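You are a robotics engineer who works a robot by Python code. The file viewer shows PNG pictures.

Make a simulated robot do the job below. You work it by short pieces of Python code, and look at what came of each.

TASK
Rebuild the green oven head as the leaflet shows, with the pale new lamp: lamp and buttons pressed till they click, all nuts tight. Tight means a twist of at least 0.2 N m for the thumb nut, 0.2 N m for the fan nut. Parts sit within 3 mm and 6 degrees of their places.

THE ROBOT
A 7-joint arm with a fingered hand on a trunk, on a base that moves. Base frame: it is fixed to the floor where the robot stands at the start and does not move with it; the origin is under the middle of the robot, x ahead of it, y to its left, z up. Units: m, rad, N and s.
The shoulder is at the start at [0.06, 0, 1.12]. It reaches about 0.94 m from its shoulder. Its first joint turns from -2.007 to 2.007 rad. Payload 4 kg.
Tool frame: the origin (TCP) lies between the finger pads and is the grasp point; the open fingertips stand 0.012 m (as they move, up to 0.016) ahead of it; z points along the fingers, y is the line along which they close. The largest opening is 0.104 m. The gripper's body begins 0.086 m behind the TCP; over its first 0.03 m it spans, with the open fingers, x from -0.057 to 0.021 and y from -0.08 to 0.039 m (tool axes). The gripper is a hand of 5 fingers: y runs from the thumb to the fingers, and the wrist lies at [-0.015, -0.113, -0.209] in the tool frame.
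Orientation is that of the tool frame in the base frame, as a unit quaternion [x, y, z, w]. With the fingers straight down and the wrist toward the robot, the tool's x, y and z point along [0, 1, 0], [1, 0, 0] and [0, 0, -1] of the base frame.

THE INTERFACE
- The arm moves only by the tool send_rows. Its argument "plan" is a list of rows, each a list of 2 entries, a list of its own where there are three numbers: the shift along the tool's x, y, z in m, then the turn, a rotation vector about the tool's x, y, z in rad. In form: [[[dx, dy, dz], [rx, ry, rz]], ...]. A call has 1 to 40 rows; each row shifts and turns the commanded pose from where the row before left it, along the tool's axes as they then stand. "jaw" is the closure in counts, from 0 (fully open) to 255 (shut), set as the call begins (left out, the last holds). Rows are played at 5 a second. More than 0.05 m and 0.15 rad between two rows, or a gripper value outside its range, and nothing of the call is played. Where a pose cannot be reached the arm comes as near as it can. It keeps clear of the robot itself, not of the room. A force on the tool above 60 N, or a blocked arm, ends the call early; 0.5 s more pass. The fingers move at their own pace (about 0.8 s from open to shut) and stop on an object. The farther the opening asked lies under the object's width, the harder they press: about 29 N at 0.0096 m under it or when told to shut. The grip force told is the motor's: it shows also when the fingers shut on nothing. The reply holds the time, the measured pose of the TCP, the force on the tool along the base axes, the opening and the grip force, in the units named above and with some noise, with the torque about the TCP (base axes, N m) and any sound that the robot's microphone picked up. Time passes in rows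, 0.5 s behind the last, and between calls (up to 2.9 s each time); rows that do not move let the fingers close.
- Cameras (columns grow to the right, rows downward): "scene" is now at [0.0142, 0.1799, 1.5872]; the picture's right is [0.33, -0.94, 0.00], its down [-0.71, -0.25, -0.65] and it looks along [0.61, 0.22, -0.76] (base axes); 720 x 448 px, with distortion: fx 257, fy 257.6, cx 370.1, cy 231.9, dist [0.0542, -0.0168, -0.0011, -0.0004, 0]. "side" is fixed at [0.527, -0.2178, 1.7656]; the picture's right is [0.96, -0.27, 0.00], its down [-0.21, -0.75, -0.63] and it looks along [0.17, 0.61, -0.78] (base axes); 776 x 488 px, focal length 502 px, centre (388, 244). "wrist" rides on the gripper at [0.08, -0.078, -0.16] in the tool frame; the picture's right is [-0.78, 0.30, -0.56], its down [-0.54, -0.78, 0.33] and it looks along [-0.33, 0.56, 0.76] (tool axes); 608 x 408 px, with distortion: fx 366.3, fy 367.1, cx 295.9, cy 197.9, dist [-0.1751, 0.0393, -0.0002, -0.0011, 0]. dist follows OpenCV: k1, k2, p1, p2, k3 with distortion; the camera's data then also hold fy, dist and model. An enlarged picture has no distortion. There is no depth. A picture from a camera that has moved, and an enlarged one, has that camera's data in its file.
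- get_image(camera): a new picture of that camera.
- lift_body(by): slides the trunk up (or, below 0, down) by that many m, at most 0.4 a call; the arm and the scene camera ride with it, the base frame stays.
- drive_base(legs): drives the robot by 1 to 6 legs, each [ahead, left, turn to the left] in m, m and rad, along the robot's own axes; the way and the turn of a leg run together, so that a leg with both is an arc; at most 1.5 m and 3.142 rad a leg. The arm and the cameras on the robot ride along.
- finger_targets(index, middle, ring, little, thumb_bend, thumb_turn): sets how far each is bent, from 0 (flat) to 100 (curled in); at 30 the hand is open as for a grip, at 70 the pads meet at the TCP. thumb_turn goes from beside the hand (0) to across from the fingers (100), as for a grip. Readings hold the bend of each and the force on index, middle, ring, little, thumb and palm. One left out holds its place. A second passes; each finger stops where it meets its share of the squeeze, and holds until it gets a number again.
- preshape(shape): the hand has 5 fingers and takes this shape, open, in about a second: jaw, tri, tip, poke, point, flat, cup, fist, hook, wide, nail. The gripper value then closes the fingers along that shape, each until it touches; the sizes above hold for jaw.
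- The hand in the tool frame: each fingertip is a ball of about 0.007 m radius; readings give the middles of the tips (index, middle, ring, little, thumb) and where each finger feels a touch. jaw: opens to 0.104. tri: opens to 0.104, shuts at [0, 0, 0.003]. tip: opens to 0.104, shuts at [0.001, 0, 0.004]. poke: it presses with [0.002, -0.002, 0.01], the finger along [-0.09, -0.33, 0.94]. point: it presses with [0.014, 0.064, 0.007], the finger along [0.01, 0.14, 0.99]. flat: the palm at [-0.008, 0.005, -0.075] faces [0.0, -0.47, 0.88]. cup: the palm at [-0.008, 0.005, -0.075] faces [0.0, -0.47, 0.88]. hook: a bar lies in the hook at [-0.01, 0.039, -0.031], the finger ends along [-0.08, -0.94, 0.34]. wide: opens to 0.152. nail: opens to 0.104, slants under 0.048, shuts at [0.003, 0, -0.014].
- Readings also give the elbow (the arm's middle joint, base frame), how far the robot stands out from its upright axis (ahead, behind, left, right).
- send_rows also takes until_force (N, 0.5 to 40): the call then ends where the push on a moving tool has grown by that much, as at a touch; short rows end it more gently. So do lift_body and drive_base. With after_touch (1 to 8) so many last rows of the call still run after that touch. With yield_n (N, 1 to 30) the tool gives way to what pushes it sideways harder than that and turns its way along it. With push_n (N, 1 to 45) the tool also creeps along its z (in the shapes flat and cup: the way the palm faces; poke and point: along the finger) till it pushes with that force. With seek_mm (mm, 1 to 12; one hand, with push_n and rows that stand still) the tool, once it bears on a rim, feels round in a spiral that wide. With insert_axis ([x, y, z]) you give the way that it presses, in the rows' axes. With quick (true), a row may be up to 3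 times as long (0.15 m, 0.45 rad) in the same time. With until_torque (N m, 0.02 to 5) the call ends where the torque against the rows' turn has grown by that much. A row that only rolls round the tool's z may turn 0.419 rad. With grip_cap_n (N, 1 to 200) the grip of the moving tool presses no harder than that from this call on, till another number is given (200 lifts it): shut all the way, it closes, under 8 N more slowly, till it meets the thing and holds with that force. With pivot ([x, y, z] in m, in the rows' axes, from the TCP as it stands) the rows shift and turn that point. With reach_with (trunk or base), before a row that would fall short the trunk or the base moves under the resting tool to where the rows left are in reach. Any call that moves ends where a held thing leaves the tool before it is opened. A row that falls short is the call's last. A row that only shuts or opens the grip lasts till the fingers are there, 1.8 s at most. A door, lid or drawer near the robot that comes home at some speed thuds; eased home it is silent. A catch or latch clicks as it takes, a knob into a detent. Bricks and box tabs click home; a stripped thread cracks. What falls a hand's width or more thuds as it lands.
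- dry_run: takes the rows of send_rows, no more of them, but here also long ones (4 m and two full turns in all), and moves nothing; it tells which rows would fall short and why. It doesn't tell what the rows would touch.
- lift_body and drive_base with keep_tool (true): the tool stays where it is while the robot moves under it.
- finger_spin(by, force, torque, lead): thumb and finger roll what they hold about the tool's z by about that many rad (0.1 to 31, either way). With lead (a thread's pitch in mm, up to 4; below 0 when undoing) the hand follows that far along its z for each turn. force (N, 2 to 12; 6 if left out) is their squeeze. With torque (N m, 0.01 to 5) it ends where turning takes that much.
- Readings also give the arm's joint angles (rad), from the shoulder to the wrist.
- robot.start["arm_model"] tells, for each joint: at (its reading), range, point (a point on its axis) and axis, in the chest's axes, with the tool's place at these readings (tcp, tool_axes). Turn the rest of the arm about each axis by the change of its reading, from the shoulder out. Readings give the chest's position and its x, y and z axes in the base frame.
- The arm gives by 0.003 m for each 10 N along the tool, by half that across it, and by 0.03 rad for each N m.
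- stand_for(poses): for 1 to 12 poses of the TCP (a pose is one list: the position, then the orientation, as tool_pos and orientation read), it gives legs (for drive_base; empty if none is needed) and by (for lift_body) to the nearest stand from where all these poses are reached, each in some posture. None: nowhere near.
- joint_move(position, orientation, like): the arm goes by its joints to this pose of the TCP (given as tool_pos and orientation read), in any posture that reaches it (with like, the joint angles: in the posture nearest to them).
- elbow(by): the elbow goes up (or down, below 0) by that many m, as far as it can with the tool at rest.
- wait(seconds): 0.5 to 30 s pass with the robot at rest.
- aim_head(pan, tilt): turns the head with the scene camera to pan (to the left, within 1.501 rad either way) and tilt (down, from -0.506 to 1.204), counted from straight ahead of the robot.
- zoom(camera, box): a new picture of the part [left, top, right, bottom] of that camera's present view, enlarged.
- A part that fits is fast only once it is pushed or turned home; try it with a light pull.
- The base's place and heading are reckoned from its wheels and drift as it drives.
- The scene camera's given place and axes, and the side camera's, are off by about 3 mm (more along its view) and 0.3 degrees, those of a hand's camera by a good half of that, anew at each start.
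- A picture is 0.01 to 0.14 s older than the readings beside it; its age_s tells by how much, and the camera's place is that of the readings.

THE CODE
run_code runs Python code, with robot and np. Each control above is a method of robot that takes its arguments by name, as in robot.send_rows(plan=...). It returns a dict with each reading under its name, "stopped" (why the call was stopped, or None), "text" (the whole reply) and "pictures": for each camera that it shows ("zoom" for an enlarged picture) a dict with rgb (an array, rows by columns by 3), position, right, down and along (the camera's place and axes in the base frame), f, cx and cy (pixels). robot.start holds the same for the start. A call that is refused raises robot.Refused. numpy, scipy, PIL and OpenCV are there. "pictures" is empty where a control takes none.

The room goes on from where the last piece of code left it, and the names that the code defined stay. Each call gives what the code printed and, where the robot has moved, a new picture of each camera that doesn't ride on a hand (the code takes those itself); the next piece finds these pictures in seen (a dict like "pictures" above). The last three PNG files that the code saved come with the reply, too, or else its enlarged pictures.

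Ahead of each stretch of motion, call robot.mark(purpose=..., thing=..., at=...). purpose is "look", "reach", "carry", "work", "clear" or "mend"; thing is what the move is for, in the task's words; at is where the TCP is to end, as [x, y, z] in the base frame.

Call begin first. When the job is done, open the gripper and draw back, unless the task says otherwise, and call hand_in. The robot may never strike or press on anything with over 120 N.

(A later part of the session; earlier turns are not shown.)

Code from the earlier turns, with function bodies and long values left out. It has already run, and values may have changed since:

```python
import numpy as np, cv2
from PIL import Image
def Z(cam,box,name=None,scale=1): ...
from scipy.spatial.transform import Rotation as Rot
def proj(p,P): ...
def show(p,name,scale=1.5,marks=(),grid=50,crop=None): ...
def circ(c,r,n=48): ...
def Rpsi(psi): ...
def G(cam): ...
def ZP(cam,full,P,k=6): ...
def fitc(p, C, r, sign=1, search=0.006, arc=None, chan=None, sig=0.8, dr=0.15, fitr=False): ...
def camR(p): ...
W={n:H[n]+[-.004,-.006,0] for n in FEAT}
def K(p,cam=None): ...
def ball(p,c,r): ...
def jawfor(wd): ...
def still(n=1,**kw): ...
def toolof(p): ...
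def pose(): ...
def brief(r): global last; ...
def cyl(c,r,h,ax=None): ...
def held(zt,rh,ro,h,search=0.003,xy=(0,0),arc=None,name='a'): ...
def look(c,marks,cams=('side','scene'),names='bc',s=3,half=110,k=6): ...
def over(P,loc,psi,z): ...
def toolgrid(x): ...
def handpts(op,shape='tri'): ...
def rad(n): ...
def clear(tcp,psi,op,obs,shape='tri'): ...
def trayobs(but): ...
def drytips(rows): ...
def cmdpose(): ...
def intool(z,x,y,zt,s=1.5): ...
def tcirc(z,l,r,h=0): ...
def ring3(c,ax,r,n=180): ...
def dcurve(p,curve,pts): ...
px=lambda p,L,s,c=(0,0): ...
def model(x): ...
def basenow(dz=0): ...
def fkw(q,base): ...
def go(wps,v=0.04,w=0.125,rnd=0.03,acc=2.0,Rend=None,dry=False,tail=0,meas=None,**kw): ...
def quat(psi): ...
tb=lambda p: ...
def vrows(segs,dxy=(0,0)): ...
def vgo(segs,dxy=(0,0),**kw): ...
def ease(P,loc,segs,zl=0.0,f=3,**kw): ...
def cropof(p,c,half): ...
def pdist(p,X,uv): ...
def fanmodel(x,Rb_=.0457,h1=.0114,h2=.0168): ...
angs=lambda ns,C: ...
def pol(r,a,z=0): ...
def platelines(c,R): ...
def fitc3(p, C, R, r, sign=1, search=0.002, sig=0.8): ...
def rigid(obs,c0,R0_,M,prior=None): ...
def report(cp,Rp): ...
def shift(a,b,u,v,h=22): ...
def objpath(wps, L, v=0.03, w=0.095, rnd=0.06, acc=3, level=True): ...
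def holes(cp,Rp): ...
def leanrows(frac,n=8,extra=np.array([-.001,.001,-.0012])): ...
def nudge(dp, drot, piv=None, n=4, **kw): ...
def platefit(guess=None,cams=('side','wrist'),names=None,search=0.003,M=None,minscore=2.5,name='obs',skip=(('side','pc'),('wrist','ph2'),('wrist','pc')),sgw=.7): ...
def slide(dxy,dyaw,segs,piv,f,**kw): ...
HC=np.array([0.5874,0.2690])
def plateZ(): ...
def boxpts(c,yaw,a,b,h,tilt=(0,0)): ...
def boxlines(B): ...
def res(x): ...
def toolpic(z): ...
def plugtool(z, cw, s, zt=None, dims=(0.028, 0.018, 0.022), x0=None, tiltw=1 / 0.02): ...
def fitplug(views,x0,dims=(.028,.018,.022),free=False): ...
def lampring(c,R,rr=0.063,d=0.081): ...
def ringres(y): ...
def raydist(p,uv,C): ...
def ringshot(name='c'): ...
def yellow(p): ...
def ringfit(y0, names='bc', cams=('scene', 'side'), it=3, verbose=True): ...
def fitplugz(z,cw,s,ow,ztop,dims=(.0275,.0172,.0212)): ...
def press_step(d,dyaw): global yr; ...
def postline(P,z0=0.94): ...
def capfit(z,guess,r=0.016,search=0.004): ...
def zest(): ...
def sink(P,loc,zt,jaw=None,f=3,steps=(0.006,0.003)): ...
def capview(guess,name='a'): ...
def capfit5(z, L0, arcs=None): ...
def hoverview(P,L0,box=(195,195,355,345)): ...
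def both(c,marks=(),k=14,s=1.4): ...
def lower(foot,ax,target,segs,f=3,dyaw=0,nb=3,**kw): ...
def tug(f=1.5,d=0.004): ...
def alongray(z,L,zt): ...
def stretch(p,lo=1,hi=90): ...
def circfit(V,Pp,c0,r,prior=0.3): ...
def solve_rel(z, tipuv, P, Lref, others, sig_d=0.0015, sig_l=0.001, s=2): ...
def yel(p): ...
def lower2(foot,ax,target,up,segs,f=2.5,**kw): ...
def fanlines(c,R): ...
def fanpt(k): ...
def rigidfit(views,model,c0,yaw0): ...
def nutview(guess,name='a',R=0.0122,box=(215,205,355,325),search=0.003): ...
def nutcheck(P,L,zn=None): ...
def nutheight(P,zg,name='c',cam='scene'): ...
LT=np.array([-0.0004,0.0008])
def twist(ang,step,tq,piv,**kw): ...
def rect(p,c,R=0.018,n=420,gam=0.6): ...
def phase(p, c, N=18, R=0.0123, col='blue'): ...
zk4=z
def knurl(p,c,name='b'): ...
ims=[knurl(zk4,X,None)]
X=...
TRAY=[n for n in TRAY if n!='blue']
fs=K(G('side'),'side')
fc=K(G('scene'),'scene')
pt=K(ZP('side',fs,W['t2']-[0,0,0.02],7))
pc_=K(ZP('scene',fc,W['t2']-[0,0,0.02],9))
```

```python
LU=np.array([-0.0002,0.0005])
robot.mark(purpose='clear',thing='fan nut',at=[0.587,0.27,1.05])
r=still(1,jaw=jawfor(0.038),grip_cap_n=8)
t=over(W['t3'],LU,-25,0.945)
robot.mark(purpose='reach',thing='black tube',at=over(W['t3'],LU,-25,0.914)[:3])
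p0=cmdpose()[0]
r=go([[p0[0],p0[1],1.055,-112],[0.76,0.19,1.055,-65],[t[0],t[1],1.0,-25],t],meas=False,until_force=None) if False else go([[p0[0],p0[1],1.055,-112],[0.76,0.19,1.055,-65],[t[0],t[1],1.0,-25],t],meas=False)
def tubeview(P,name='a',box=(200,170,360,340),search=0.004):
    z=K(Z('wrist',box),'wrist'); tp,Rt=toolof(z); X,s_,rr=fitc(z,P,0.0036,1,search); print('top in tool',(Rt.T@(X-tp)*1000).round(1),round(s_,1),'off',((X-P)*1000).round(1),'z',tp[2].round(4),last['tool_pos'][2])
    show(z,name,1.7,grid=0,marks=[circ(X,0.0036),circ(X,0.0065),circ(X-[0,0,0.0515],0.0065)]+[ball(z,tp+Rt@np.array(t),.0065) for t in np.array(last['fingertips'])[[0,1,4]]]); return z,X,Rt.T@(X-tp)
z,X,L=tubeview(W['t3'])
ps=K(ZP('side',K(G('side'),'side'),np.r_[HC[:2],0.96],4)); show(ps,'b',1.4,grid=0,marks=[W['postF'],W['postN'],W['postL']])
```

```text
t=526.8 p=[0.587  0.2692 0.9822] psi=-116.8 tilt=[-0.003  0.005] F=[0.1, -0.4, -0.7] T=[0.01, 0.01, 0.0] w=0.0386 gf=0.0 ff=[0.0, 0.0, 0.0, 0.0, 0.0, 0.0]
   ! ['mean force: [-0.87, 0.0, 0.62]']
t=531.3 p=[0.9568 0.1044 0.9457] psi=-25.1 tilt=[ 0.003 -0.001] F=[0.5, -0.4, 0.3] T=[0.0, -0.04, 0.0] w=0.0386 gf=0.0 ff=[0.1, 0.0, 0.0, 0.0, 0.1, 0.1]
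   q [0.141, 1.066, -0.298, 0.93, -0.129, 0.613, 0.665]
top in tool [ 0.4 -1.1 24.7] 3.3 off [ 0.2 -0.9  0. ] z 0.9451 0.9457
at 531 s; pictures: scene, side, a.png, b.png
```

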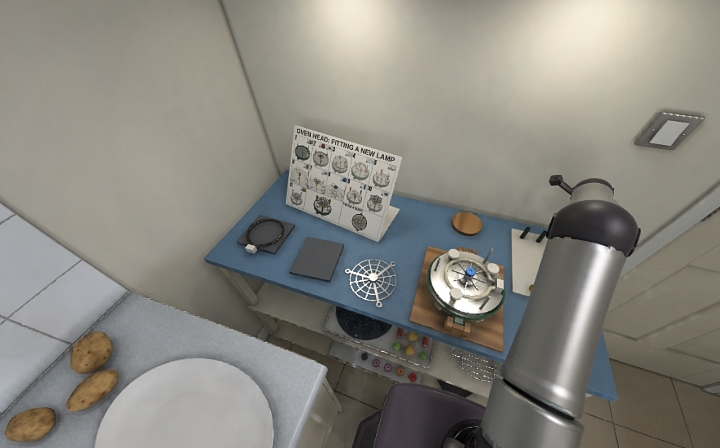

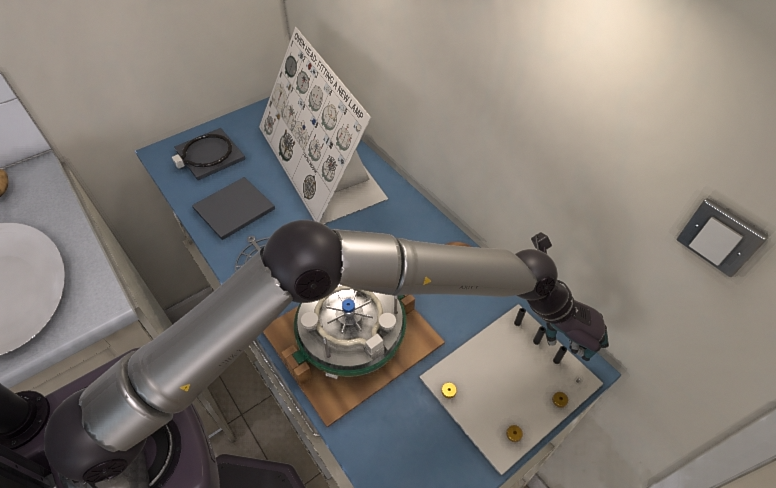

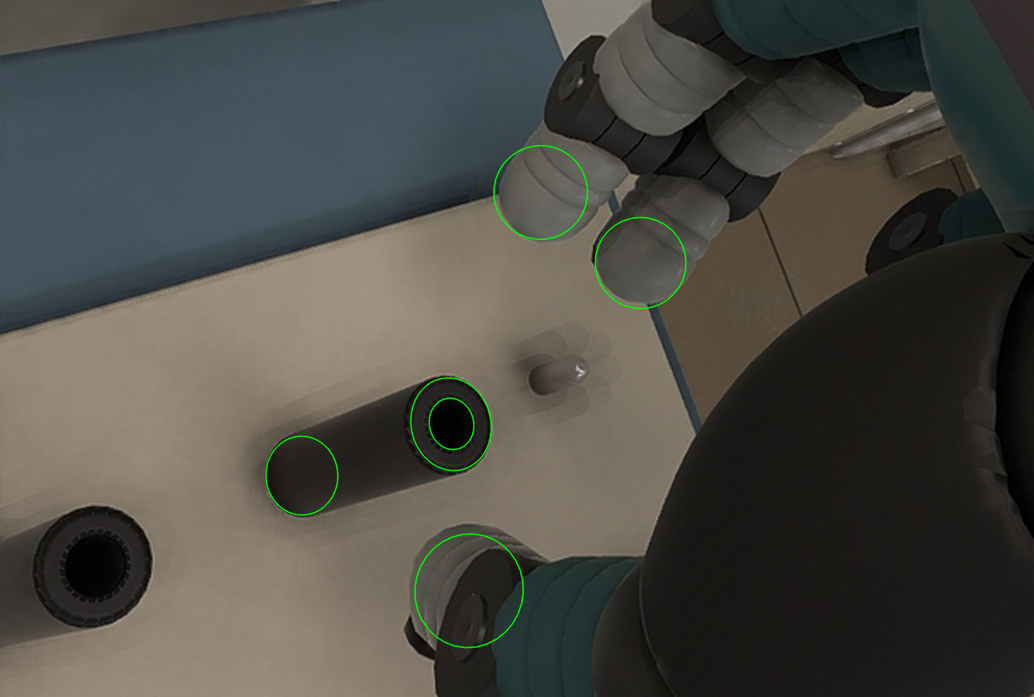

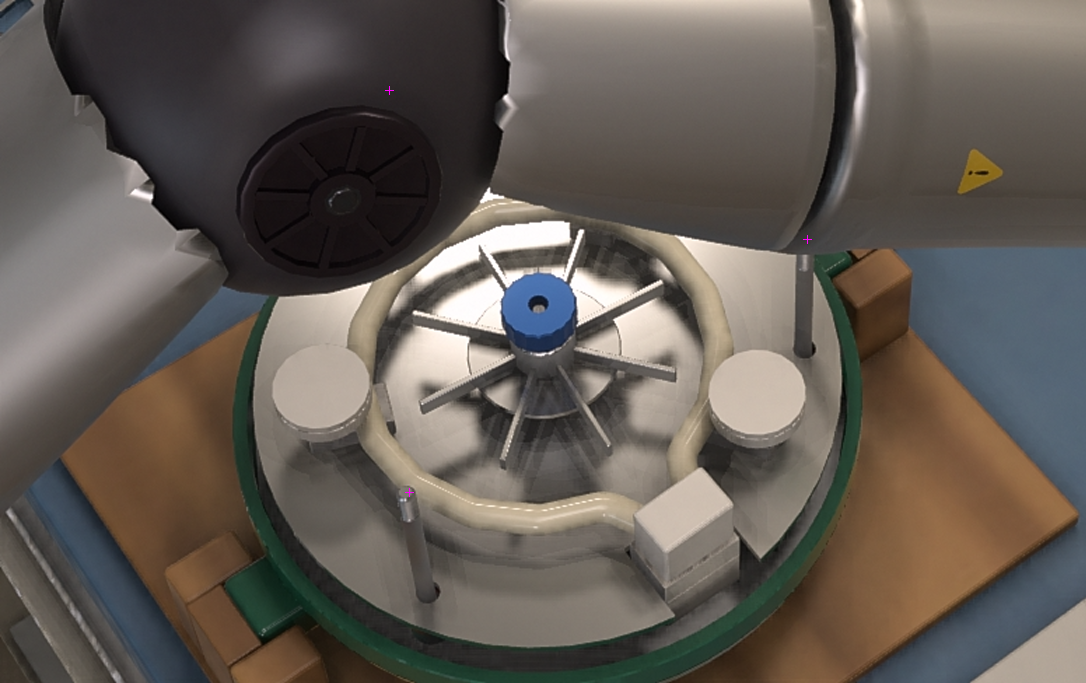

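```python
fc=K(G('scene'),'scene'); fs=K(G('side'),'side')
def posttip(p,P,search=0.003):
    X,s_,_=fitc(p,P,0.002,0,search); return X,s_
items=[]
for n in ('postL','postF','postN'):
    p=K(ZP('scene',fc,W[n]-[0,0,0.004],24)); im=p['rgb']; show(p,'tmp',1.0,grid=0,marks=[circ(W[n],0.002),circ(W[n]-[0,0,0.001],0.003),circ(W[n]-[0,0,0.012],0.003)]); a=np.array(Image.open('tmp.png'))
    items.append(a[:,180:540]); globals()['sc_'+n]=p
Image.fromarray(np.hstack(items)).save('a.png')
p=K(ZP('side',fs,W['postN']-[0,0,0.004],24)); show(p,'b',1.0,grid=0,marks=[circ(W['postN'],0.002),circ(W['postN']-[0,0,0.001],0.003)]); sd_postN=p
Z('scene',[285,160,400,245],'c',1.6)
```

```text
at 531 s; pictures: a.png, b.png, c.png
```

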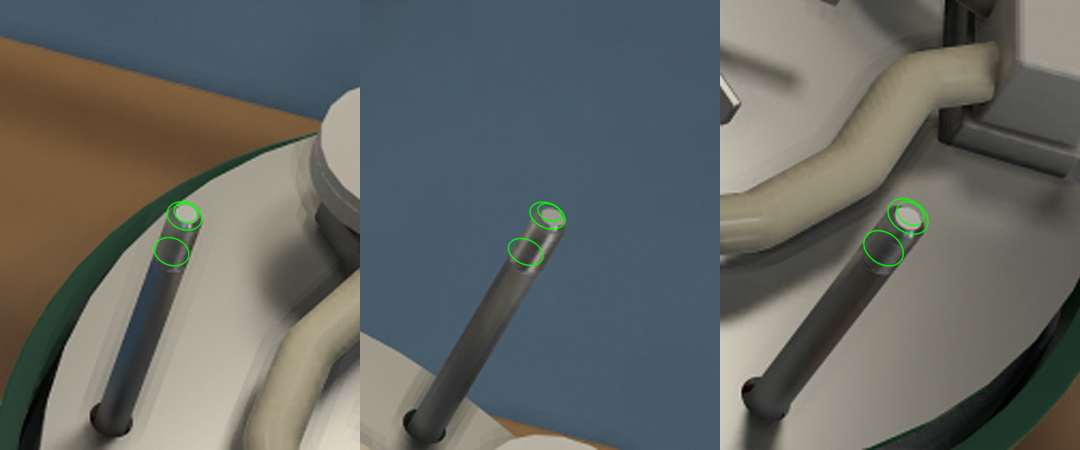

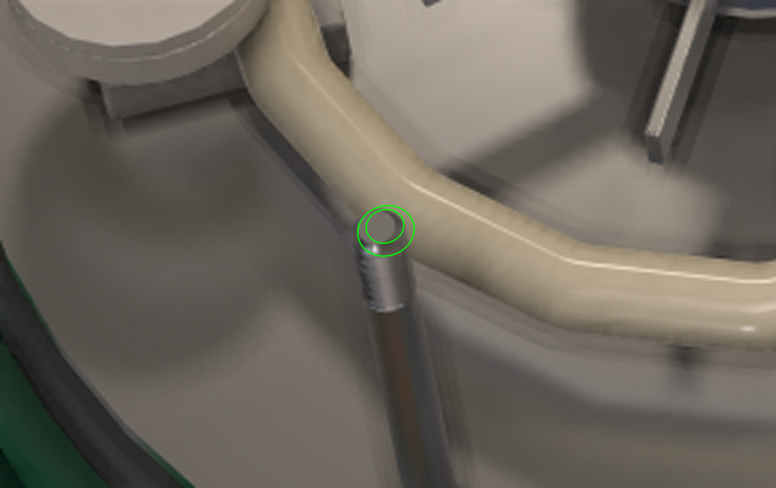

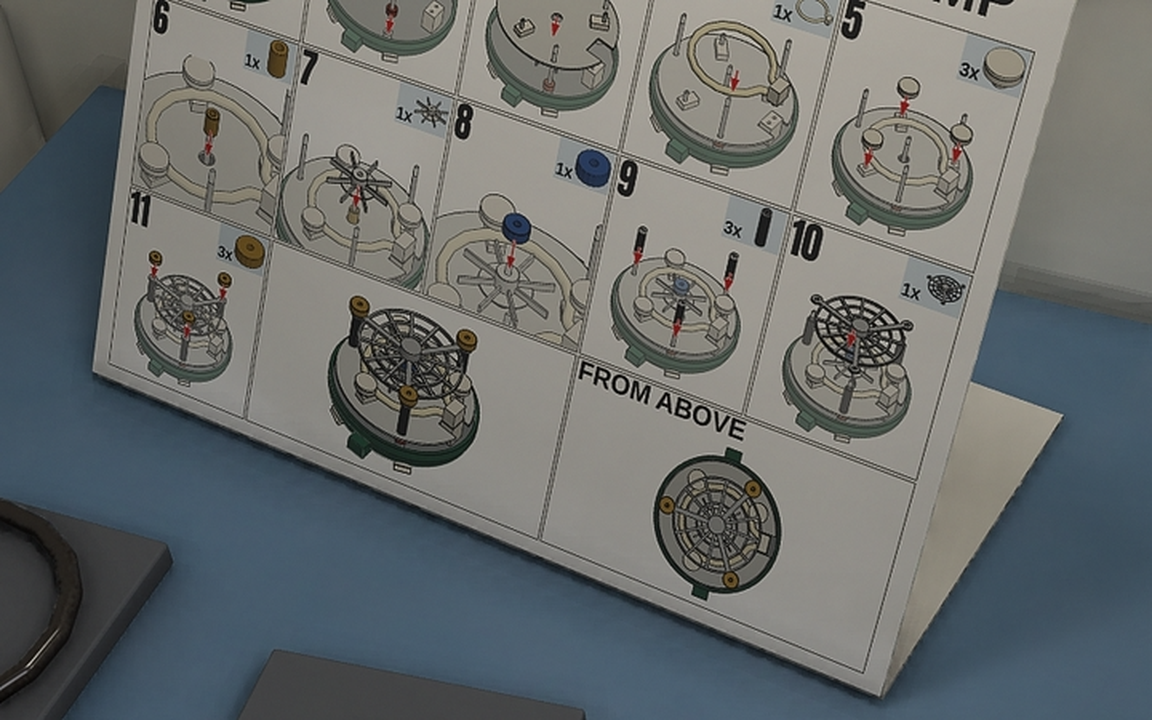

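```python
def sinkL(L,loc,dz,jaw=None,f=3,steps=(0.008,0.003)):
    tp,Rt=pose(); err=(Rt@np.r_[np.array(L[:2])-loc,0])[:2]; print('err',(err*1000).round(2),'down',round(dz*1000,1))
    kw={} if jaw is None else dict(jaw=jaw)
    return vgo([(dz-0.005,steps[0]),(0.005,steps[1])],dxy=err,until_force=f,**kw)
r=sinkL(L,LU,zest()-0.9145,jaw=jawfor(0.028))
z,X,L=tubeview(W['t3'],box=(205,200,345,330))
```

```text
err [-1.23  1.22] down 30.9
t=533.1 p=[0.9554 0.1057 0.9143] psi=-25.1 tilt=[ 0.003 -0.001] F=[-0.6, -0.3, 0.6] T=[0.02, 0.03, 0.02] w=0.0286 gf=0.1 ff=[0.0, 0.1, 0.0, 0.0, 0.1, 0.0]
top in tool [-1.3  1.  -5.8] 2.5 off [ 0.8 -0.6  0. ] z 0.9146 0.9143
at 533 s; pictures: scene, side, a.png
```

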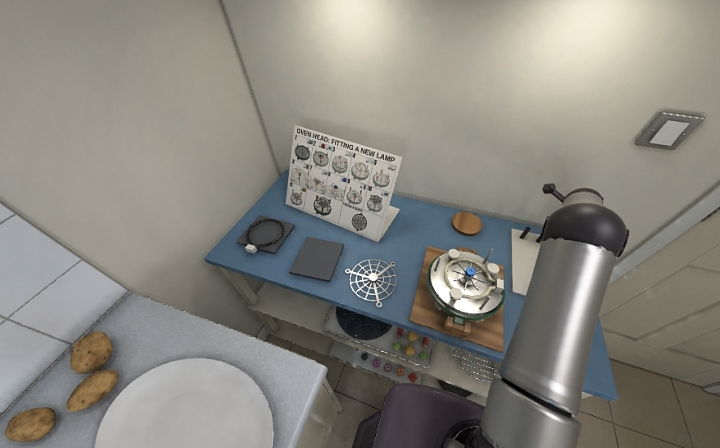

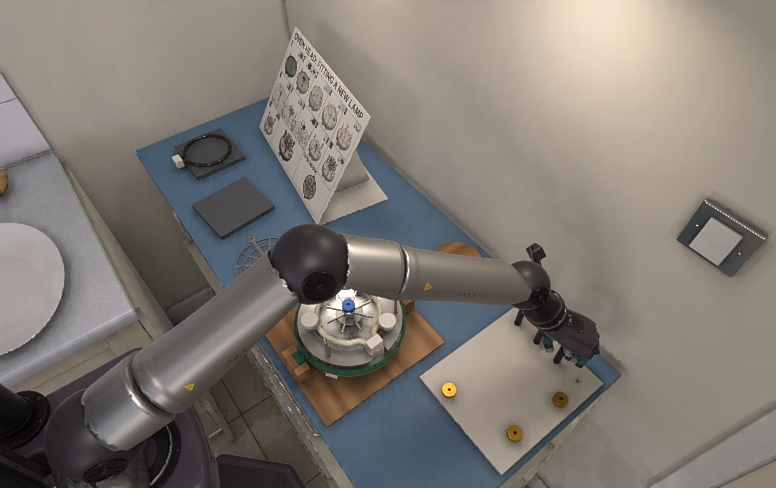

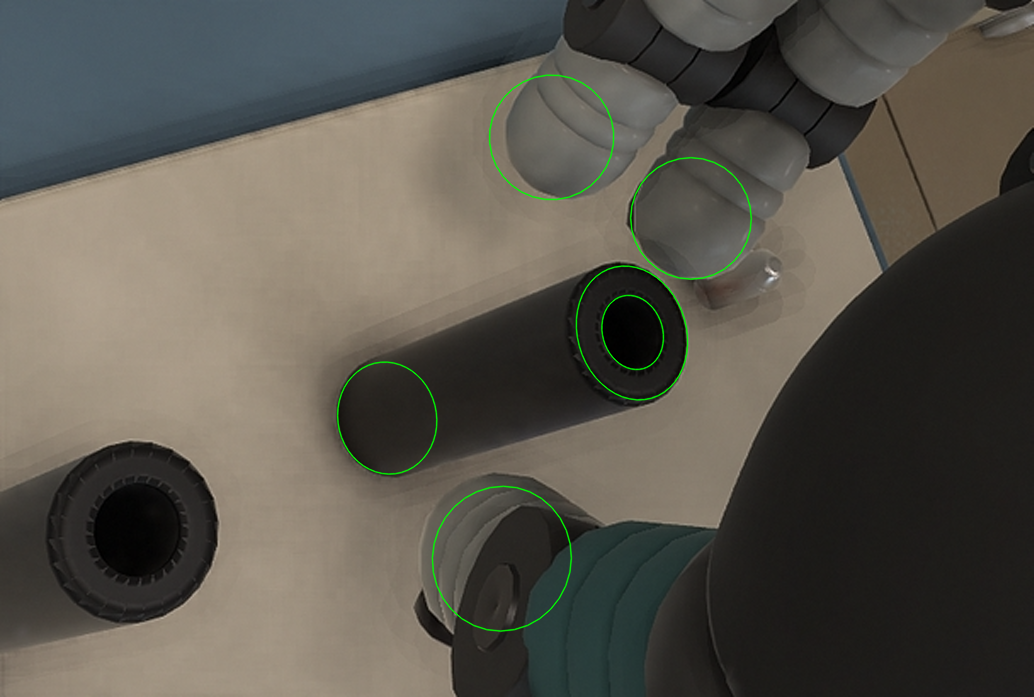

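```python
print(last['fingertips'])
r=still(1,jaw=255,grip_cap_n=7); print(r['fingertips'])
z,X,L=tubeview(W['t3'],box=(205,200,345,330))
p=K(ZP('side',K(G('side'),'side'),W['t3']-[0,0,0.025],12)); show(p,'b',1.3,grid=0,marks=[circ(W['t3'],0.007),circ(W['t3']-[0,0,0.0515],0.007)])
```

```text
[[0.0099, 0.0204, 0.0042], [-0.0085, 0.021, 0.0036], [-0.0253, -0.0071, -0.0549], [-0.0362, -0.0081, -0.062], [-0.0005, -0.0216, 0.0032]]
t=534.6 p=[0.9554 0.1057 0.914 ] psi=-25.1 tilt=[ 0.003 -0.001] F=[-1.2, 0.0, -0.6] T=[0.03, 0.01, 0.0] w=0.0084 gf=4.5 ff=[0.8, 2.5, 0.1, 0.0, 2.5, 0.0]
   ! ['mean force: [-0.04, -0.1, 0.02]', 'touch: [[0.0034, 0.0048, 0.0041], [-0.0054, 0.0062, 0.004], -, -, [-0.0014, -0.0061, 0.0039]]']
[[0.0088, 0.0077, 0.0032], [-0.0074, 0.0112, 0.0038], [-0.0253, -0.0071, -0.0549], [-0.0362, -0.0081, -0.062], [0.0003, -0.0124, 0.0027]]
top in tool [-2.7  1.1 -6.1] 2.4 off [ 0.2 -2.   0. ] z 0.9144 0.914
at 535 s; pictures: scene, side, a.png, b.png
```

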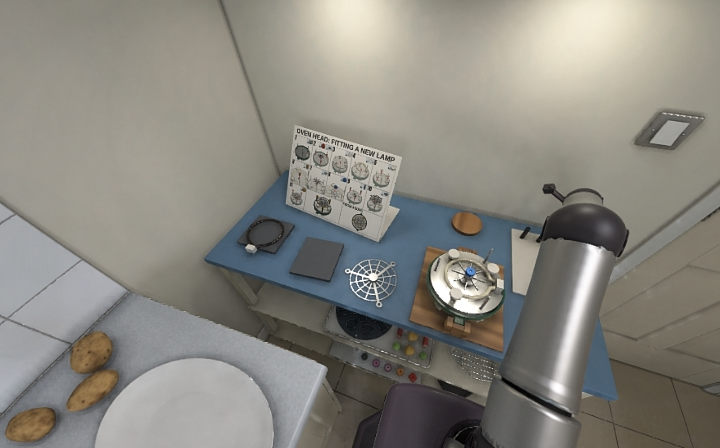

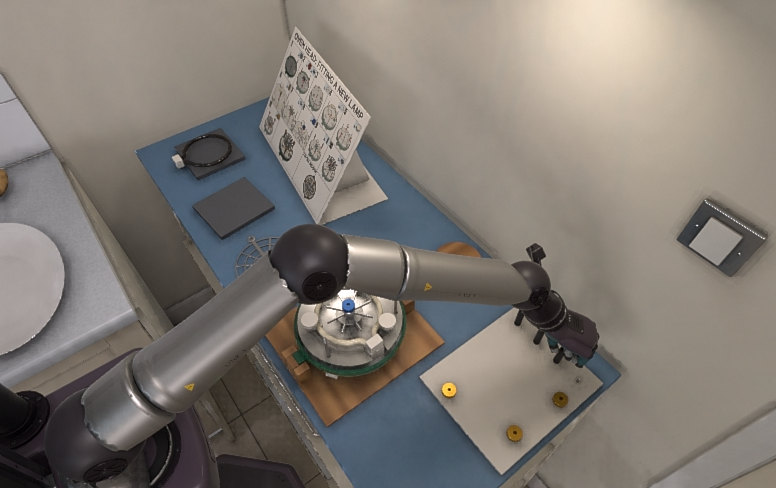

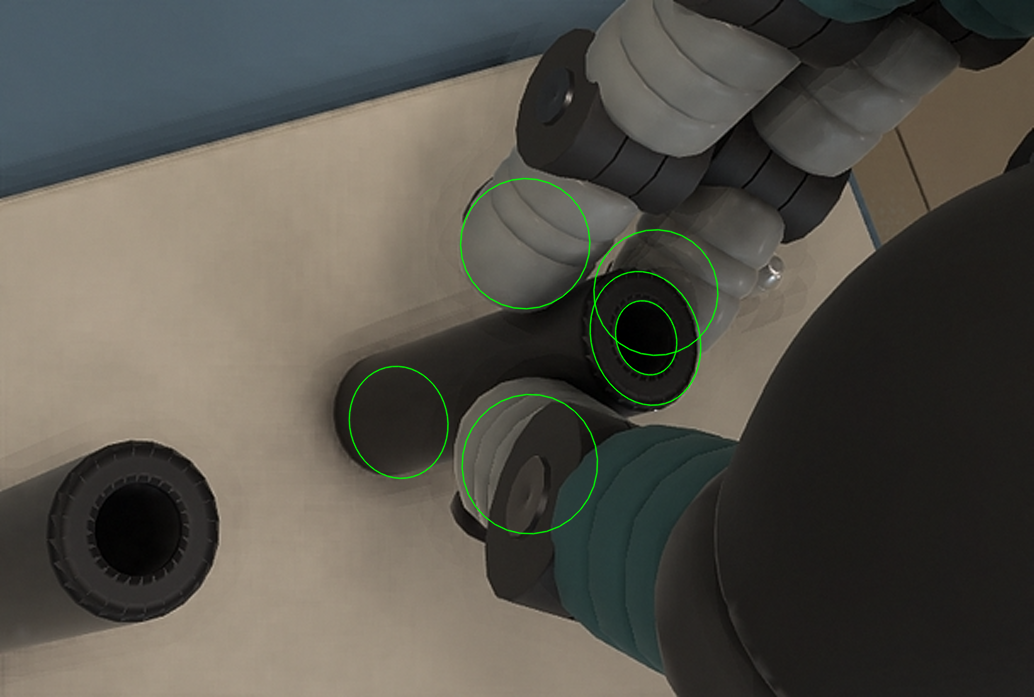

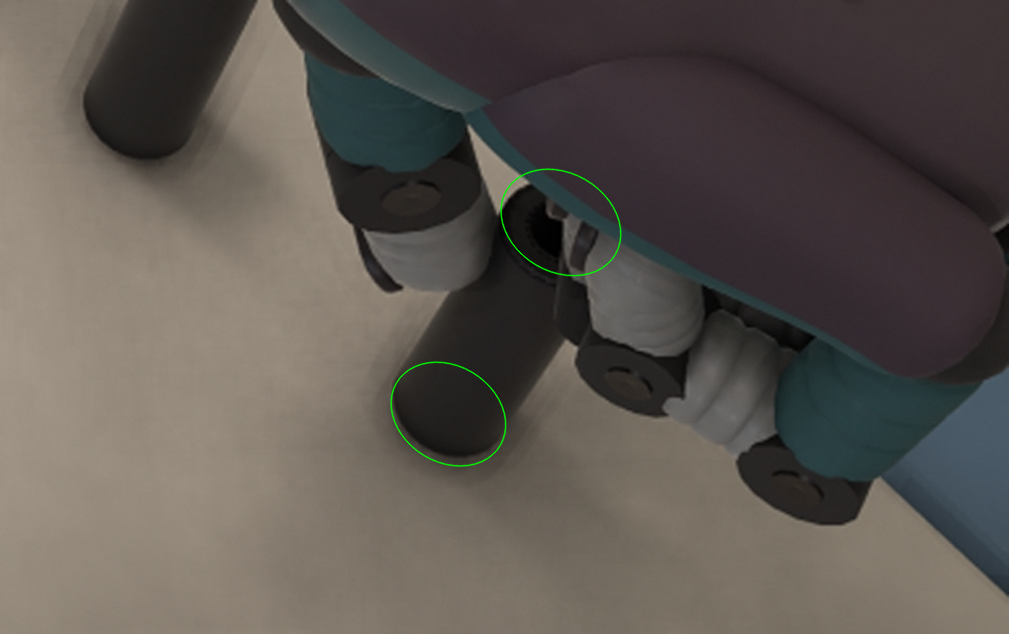

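```python
robot.mark(purpose='carry',thing='black tube',at=[*W['postL'][:2],0.983])
r=vgo([(0,1),(-0.004,0.004),(-0.024,0.012)]); print(r['fingertips'])
tp,Rt=pose(); z,X,L=tubeview(tp+Rt@L,box=(205,200,345,330))
p=K(ZP('side',K(G('side'),'side'),X-[0,0,0.025],12)); show(p,'b',1.3,grid=0,marks=[circ(X,0.007),circ(X-[0,0,0.0515],0.007)])
```

```text
t=536.0 p=[0.9556 0.1057 0.9428] psi=-25.1 tilt=[ 0.003 -0.001] F=[0.1, 0.3, 0.2] T=[-0.01, 0.02, 0.02] w=0.0075 gf=6.4 ff=[1.2, 5.0, 0.0, 0.0, 5.4, 0.0]
   ! ['touch: [[0.003, 0.0038, 0.0033], [-0.0073, 0.0061, 0.0046], -, -, [-0.0026, -0.0065, 0.0026]]']
[[0.0092, 0.0071, 0.0033], [-0.0092, 0.0106, 0.0039], [-0.0248, -0.0053, -0.0653], [-0.0369, -0.0054, -0.0701], [0.0, -0.0115, 0.0025]]
top in tool [-3.   1.9 -6.1] 2.3 off [ 0.6 -0.6  0. ] z 0.9412 0.9428
at 536 s; pictures: scene, side, a.png, b.png
```

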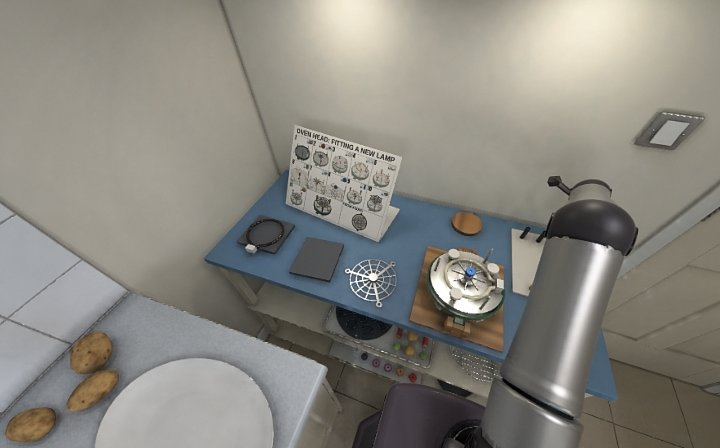

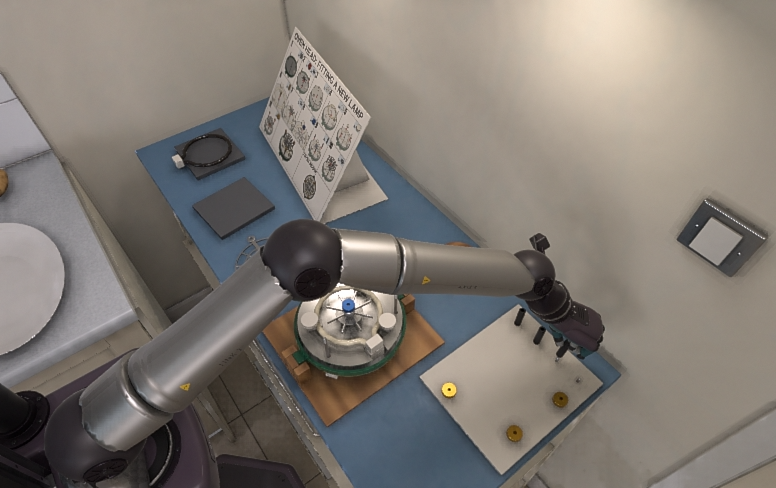

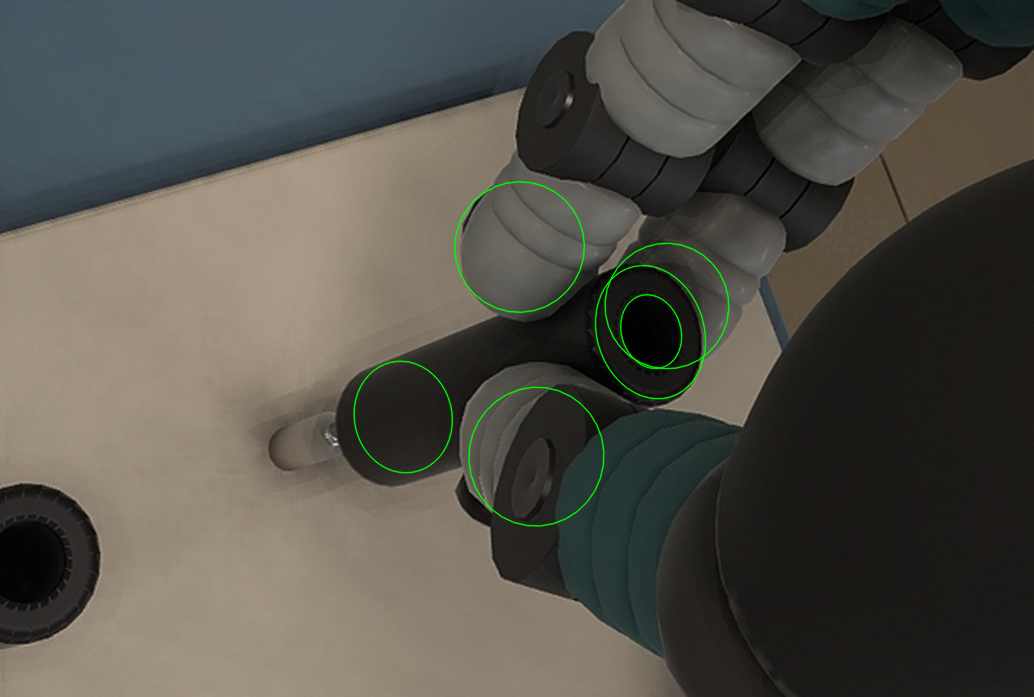

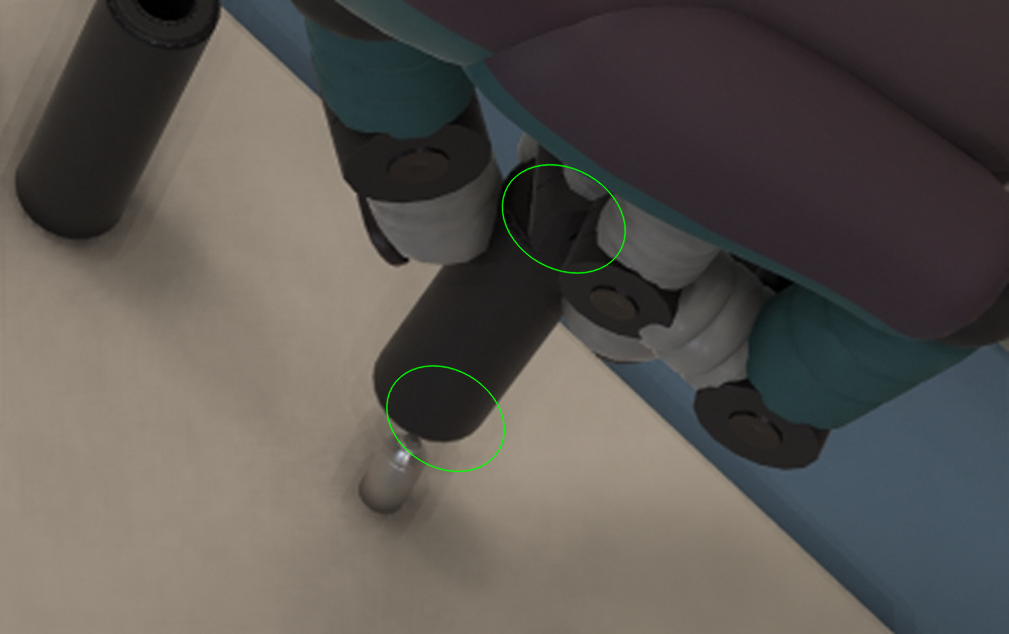

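```python
TL=0.0515
def tubepose(z,L0,F0=None,search=0.004):
    q=toolpic(z); T,s1,_=fitc(q,np.array(L0),0.0036,1,0.002)
    F0=np.array([T[0],T[1],T[2]+TL]) if F0 is None else np.array(F0)
    F,s2,_=fitc(q,F0,0.0065,1,search,arc=(-44-85,-44+85))
    ax=(F-T)/np.linalg.norm(F-T); print('top',(T*1000).round(2),round(s1,1),'foot',(F*1000).round(2),round(s2,1),'lean deg',np.degrees(ax[:2]).round(1)); return T,F,ax
T,F,ax=tubepose(z,L); show(z,'a',1.7,grid=0,marks=[tcirc(z,T,0.0036),tcirc(z,F,0.0065)])
def upright(ax): return [ax[1],-ax[0],0]   # tool-frame rotation vector that brings the part's axis to the vertical
print(Rot.from_rotvec(upright(ax)).apply(ax))
def tcpfor(P,Lp,psi,Rend):
    R=Rpsi(psi)@Rot.from_rotvec(Rend).as_matrix(); return np.array(P)-R@np.array(Lp)
for psi in (-40,-60,-80):
    e=tcpfor(W['postL']+[0,0,0.021],F,psi,upright(ax)); print(e)
    go([[0.95,0.11,1.05,-25],[0.80,0.22,1.085,(psi-25)/2],[e[0]+0.03,e[1]-0.015,1.085,psi],[*e,psi]],Rend=upright(ax),dry=True,meas=False,v=0.035)
```

```text
top [-3.02  1.92 -6.08] 2.3 foot [-1.32 -0.17 45.42] 5.2 lean deg [ 1.9 -2.3]
[ 0. -0.  1.]
[0.5565 0.3547 1.0725]
19 every row is in reach
fingertips at the last pose, as now bent (base frame): [[0.568, 0.357, 1.07], [0.559, 0.341, 1.069], [0.536, 0.342, 1.138], [0.528, 0.333, 1.143], [0.548, 0.362, 1.07]]
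[0.5576 0.3543 1.0725]
19 every row is in reach
fingertips at the last pose, as now bent (base frame): [[0.569, 0.353, 1.07], [0.555, 0.34, 1.069], [0.534, 0.35, 1.138], [0.524, 0.344, 1.144], [0.552, 0.364, 1.07]]
[0.5585 0.3536 1.0725]
18 every row is in reach
fingertips at the last pose, as now bent (base frame): [[0.568, 0.348, 1.069], [0.551, 0.341, 1.069], [0.534, 0.357, 1.138], [0.523, 0.355, 1.143], [0.556, 0.364, 1.07]]
at 536 s; pictures: scene, side, a.png
```

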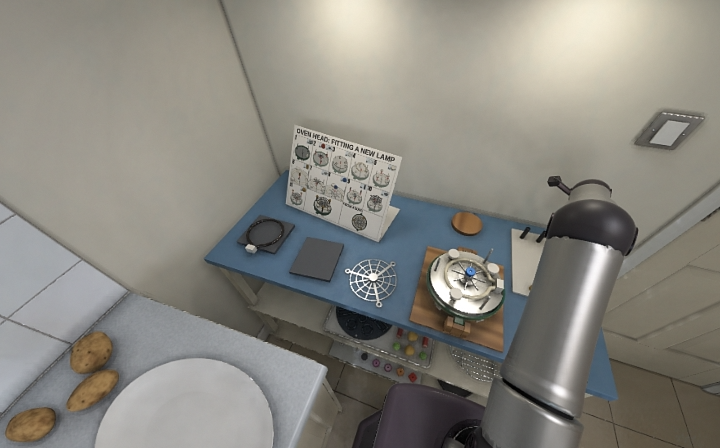

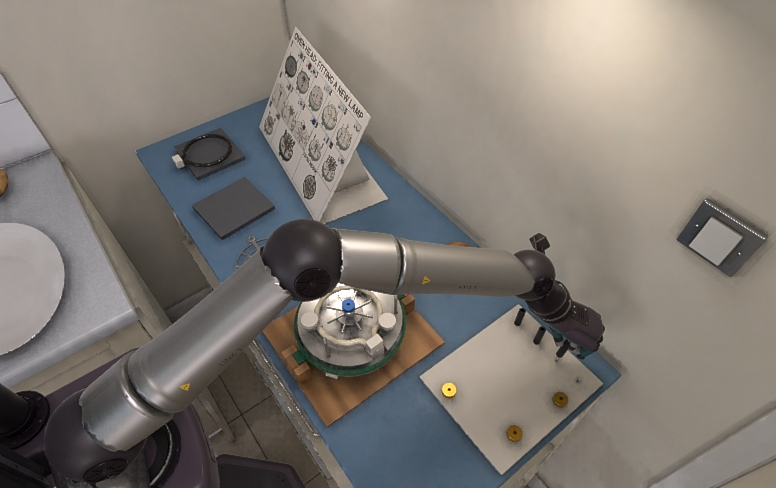

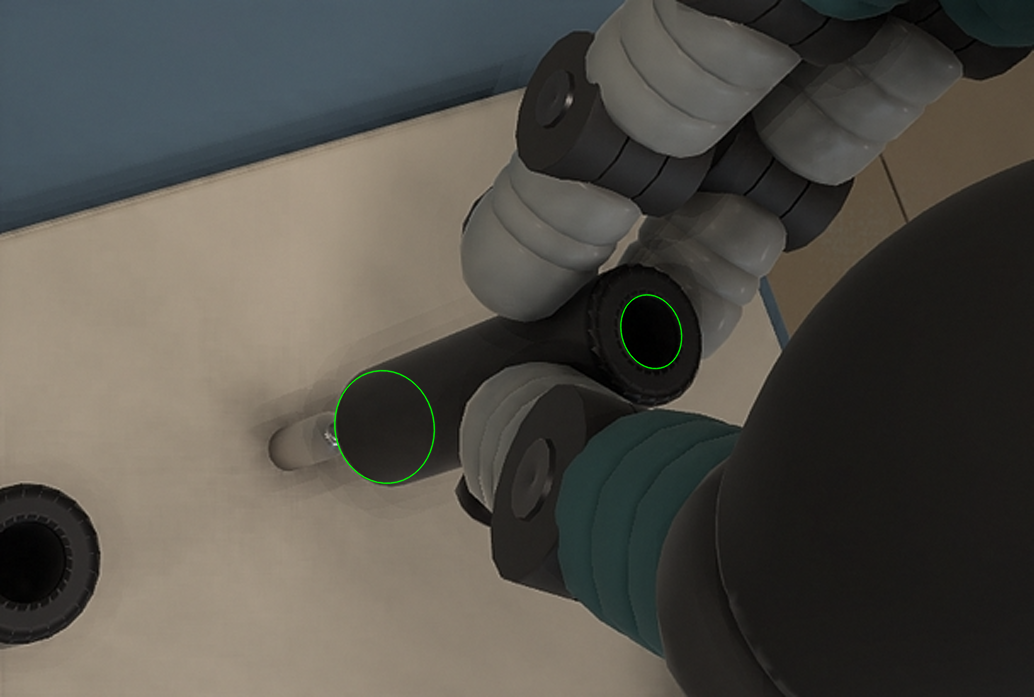

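```python
psi=-60; P=W['postL']; e=tcpfor(P+[0,0,0.021],F,psi,upright(ax))
r=go([[0.953,0.107,1.05,-25],[0.80,0.22,1.085,(psi-25)/2],[e[0]+0.03,e[1]-0.015,1.085,psi],[*e,psi]],Rend=upright(ax),meas=False,v=0.035)
def tubecheck(P,T,F,box=(190,205,330,345),s=1.8,others=True):
    z=K(Z('wrist',box),'wrist'); T,F,ax=tubepose(z,T,F,0.003); tp,Rt=toolof(z); Fw=tp+Rt@F; axw=Rt@ax
    print('foot-post',((Fw-P)*1000).round(2),'world lean',np.degrees(axw[:2]).round(1))
    show(z,'a',s,grid=0,marks=[tcirc(z,T,0.0036),tcirc(z,F,0.0065),circ(P,0.002),circ([P[0],P[1],0.938],0.003)])
    o=both(P+[0,0,0.008],marks=[circ(Fw,0.0065),circ(P,0.002)],k=16,s=1.2) if others else None
    return z,T,F,Fw,axw,o
z,T,F,Fw,axw,o=tubecheck(P,T,F)
```

```text
t=540.9 p=[0.5565 0.3547 1.072 ] psi=-60.1 tilt=[-0.043 -0.032] F=[0.9, 0.0, 0.8] T=[-0.02, -0.01, -0.04] w=0.0072 gf=7.1 ff=[1.0, 6.9, 0.0, 0.0, 6.8, 0.1]
   ! ['touch: [[0.0026, 0.0046, 0.0033], [-0.0071, 0.0072, 0.0028], -, -, [-0.0021, -0.006, 0.0026]]']
   q [-1.054, 0.492, -0.621, 1.62, -0.375, 1.37, 1.976]
top [-2.7   1.94 -6.08] 2.4 foot [-2.98 -0.69 45.42] 6.6 lean deg [-0.3 -2.9]
foot-post [-0.31 -0.4  21.49] world lean [-2.  -0.7]
at 541 s; pictures: scene, side, a.png, b.png, c.png
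```

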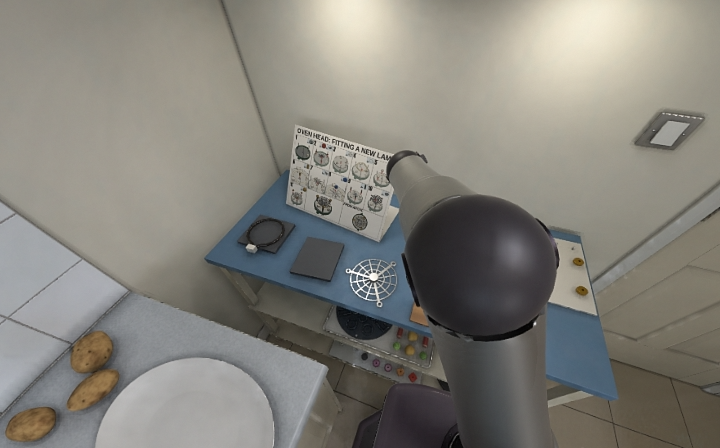

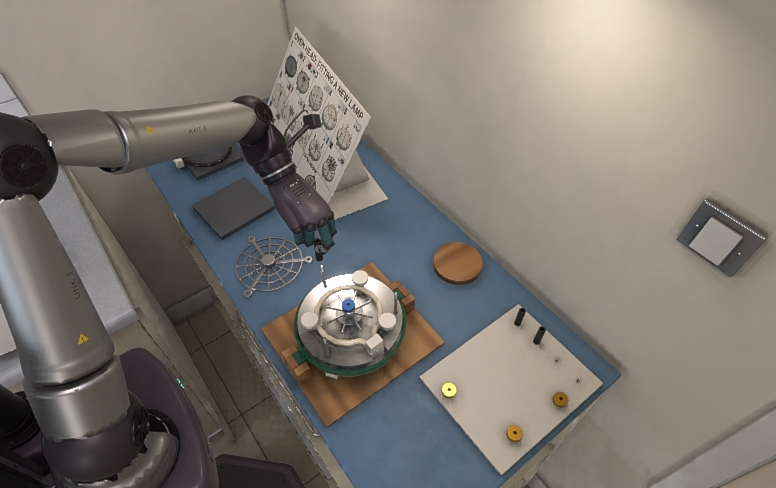

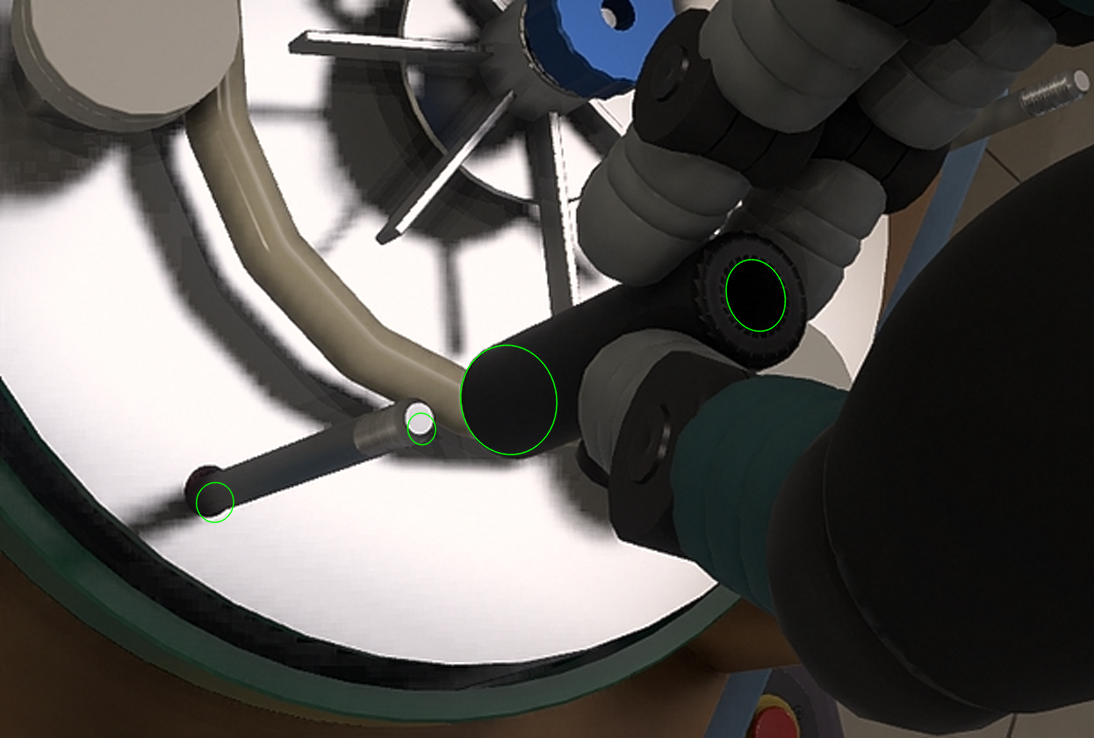

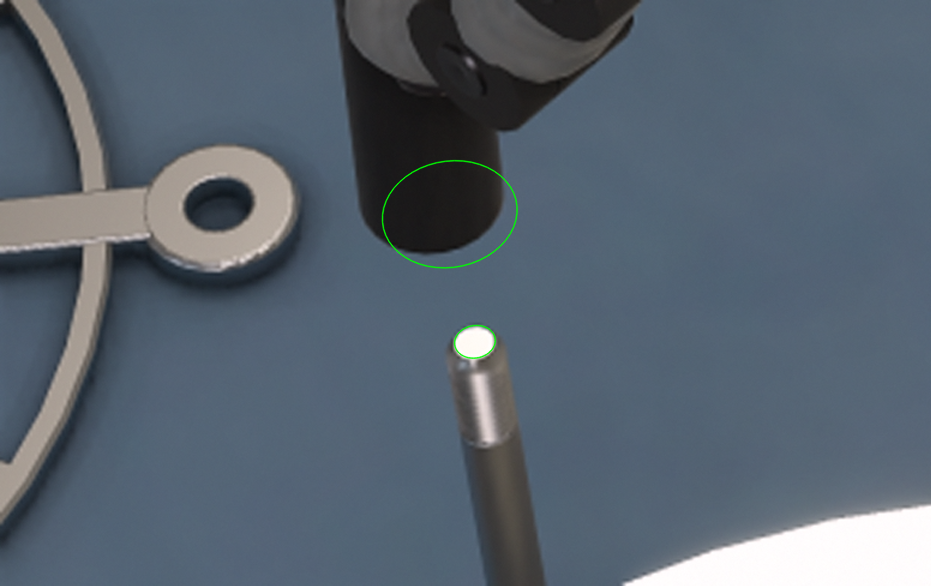

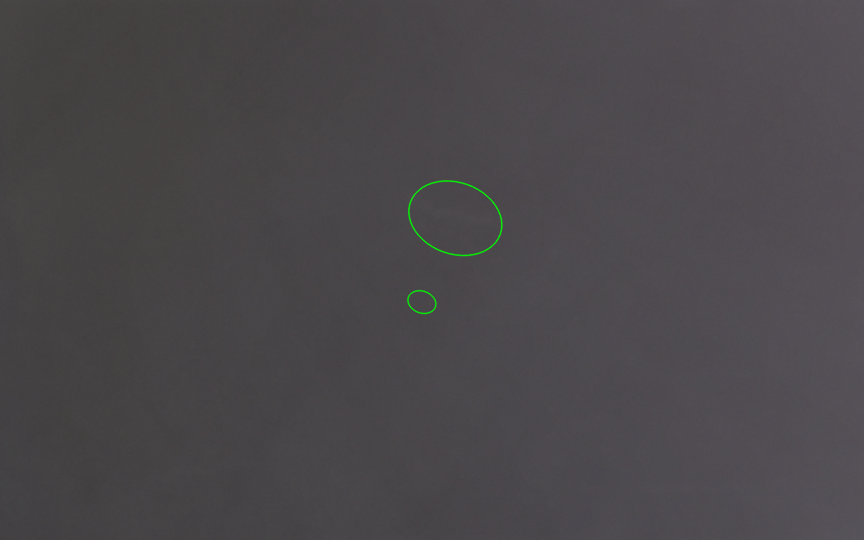

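```python
def tuberel(z,P,F,Fw,o,cams=(0,),tip=None):
    Xt,s_,_=fitc(z,P if tip is None else tip,0.002,0,0.003); uv=proj(z,Xt); oth=[]
    for i in cams:
        p=o[i]; v=np.array(p['position'])-Fw; a=np.degrees(np.arctan2(v[1],v[0])); Xf,sf,_=fitc(p,Fw,0.0065,1,0.004,arc=(a-85,a+85)); oth.append((p,tuple(proj(p,Xf)),1,0)); print(p['cam'],'foot-post',((Xf-P)*1000).round(2),round(sf,1))
        show(p,'bc'[i],1.2,grid=0,marks=[circ(Xf,0.0065),circ(P,0.002)])
    print('tip in wrist off',((Xt-P)*1000).round(2),round(s_,1))
    d,Lf=solve_rel(z,tuple(uv),P,F,oth,s=1); tp,Rt=toolof(z); Ft=tp+d+Rt@Lf; print('true foot-post',((Ft-P)*1000).round(2))
    show(z,'a',1.8,grid=0,marks=[tcirc(z,F,0.0065),circ(Xt,0.002)])
    return Ft,d
Ft,d=tuberel(z,P,F,Fw,o)
```

```text
side foot-post [-1.57  1.56 21.49] 4.7
tip in wrist off [ 1.25 -0.48  0.  ] 10.7
hand error [-1.16  0.82  0.64] depth -0.39 [-0.  -0.1  0.6  0.1 -0.8  0.5  0.4 -0.4]
true foot-post [-1.4   0.65 22.51]
at 541 s; pictures: b.png, a.png
```

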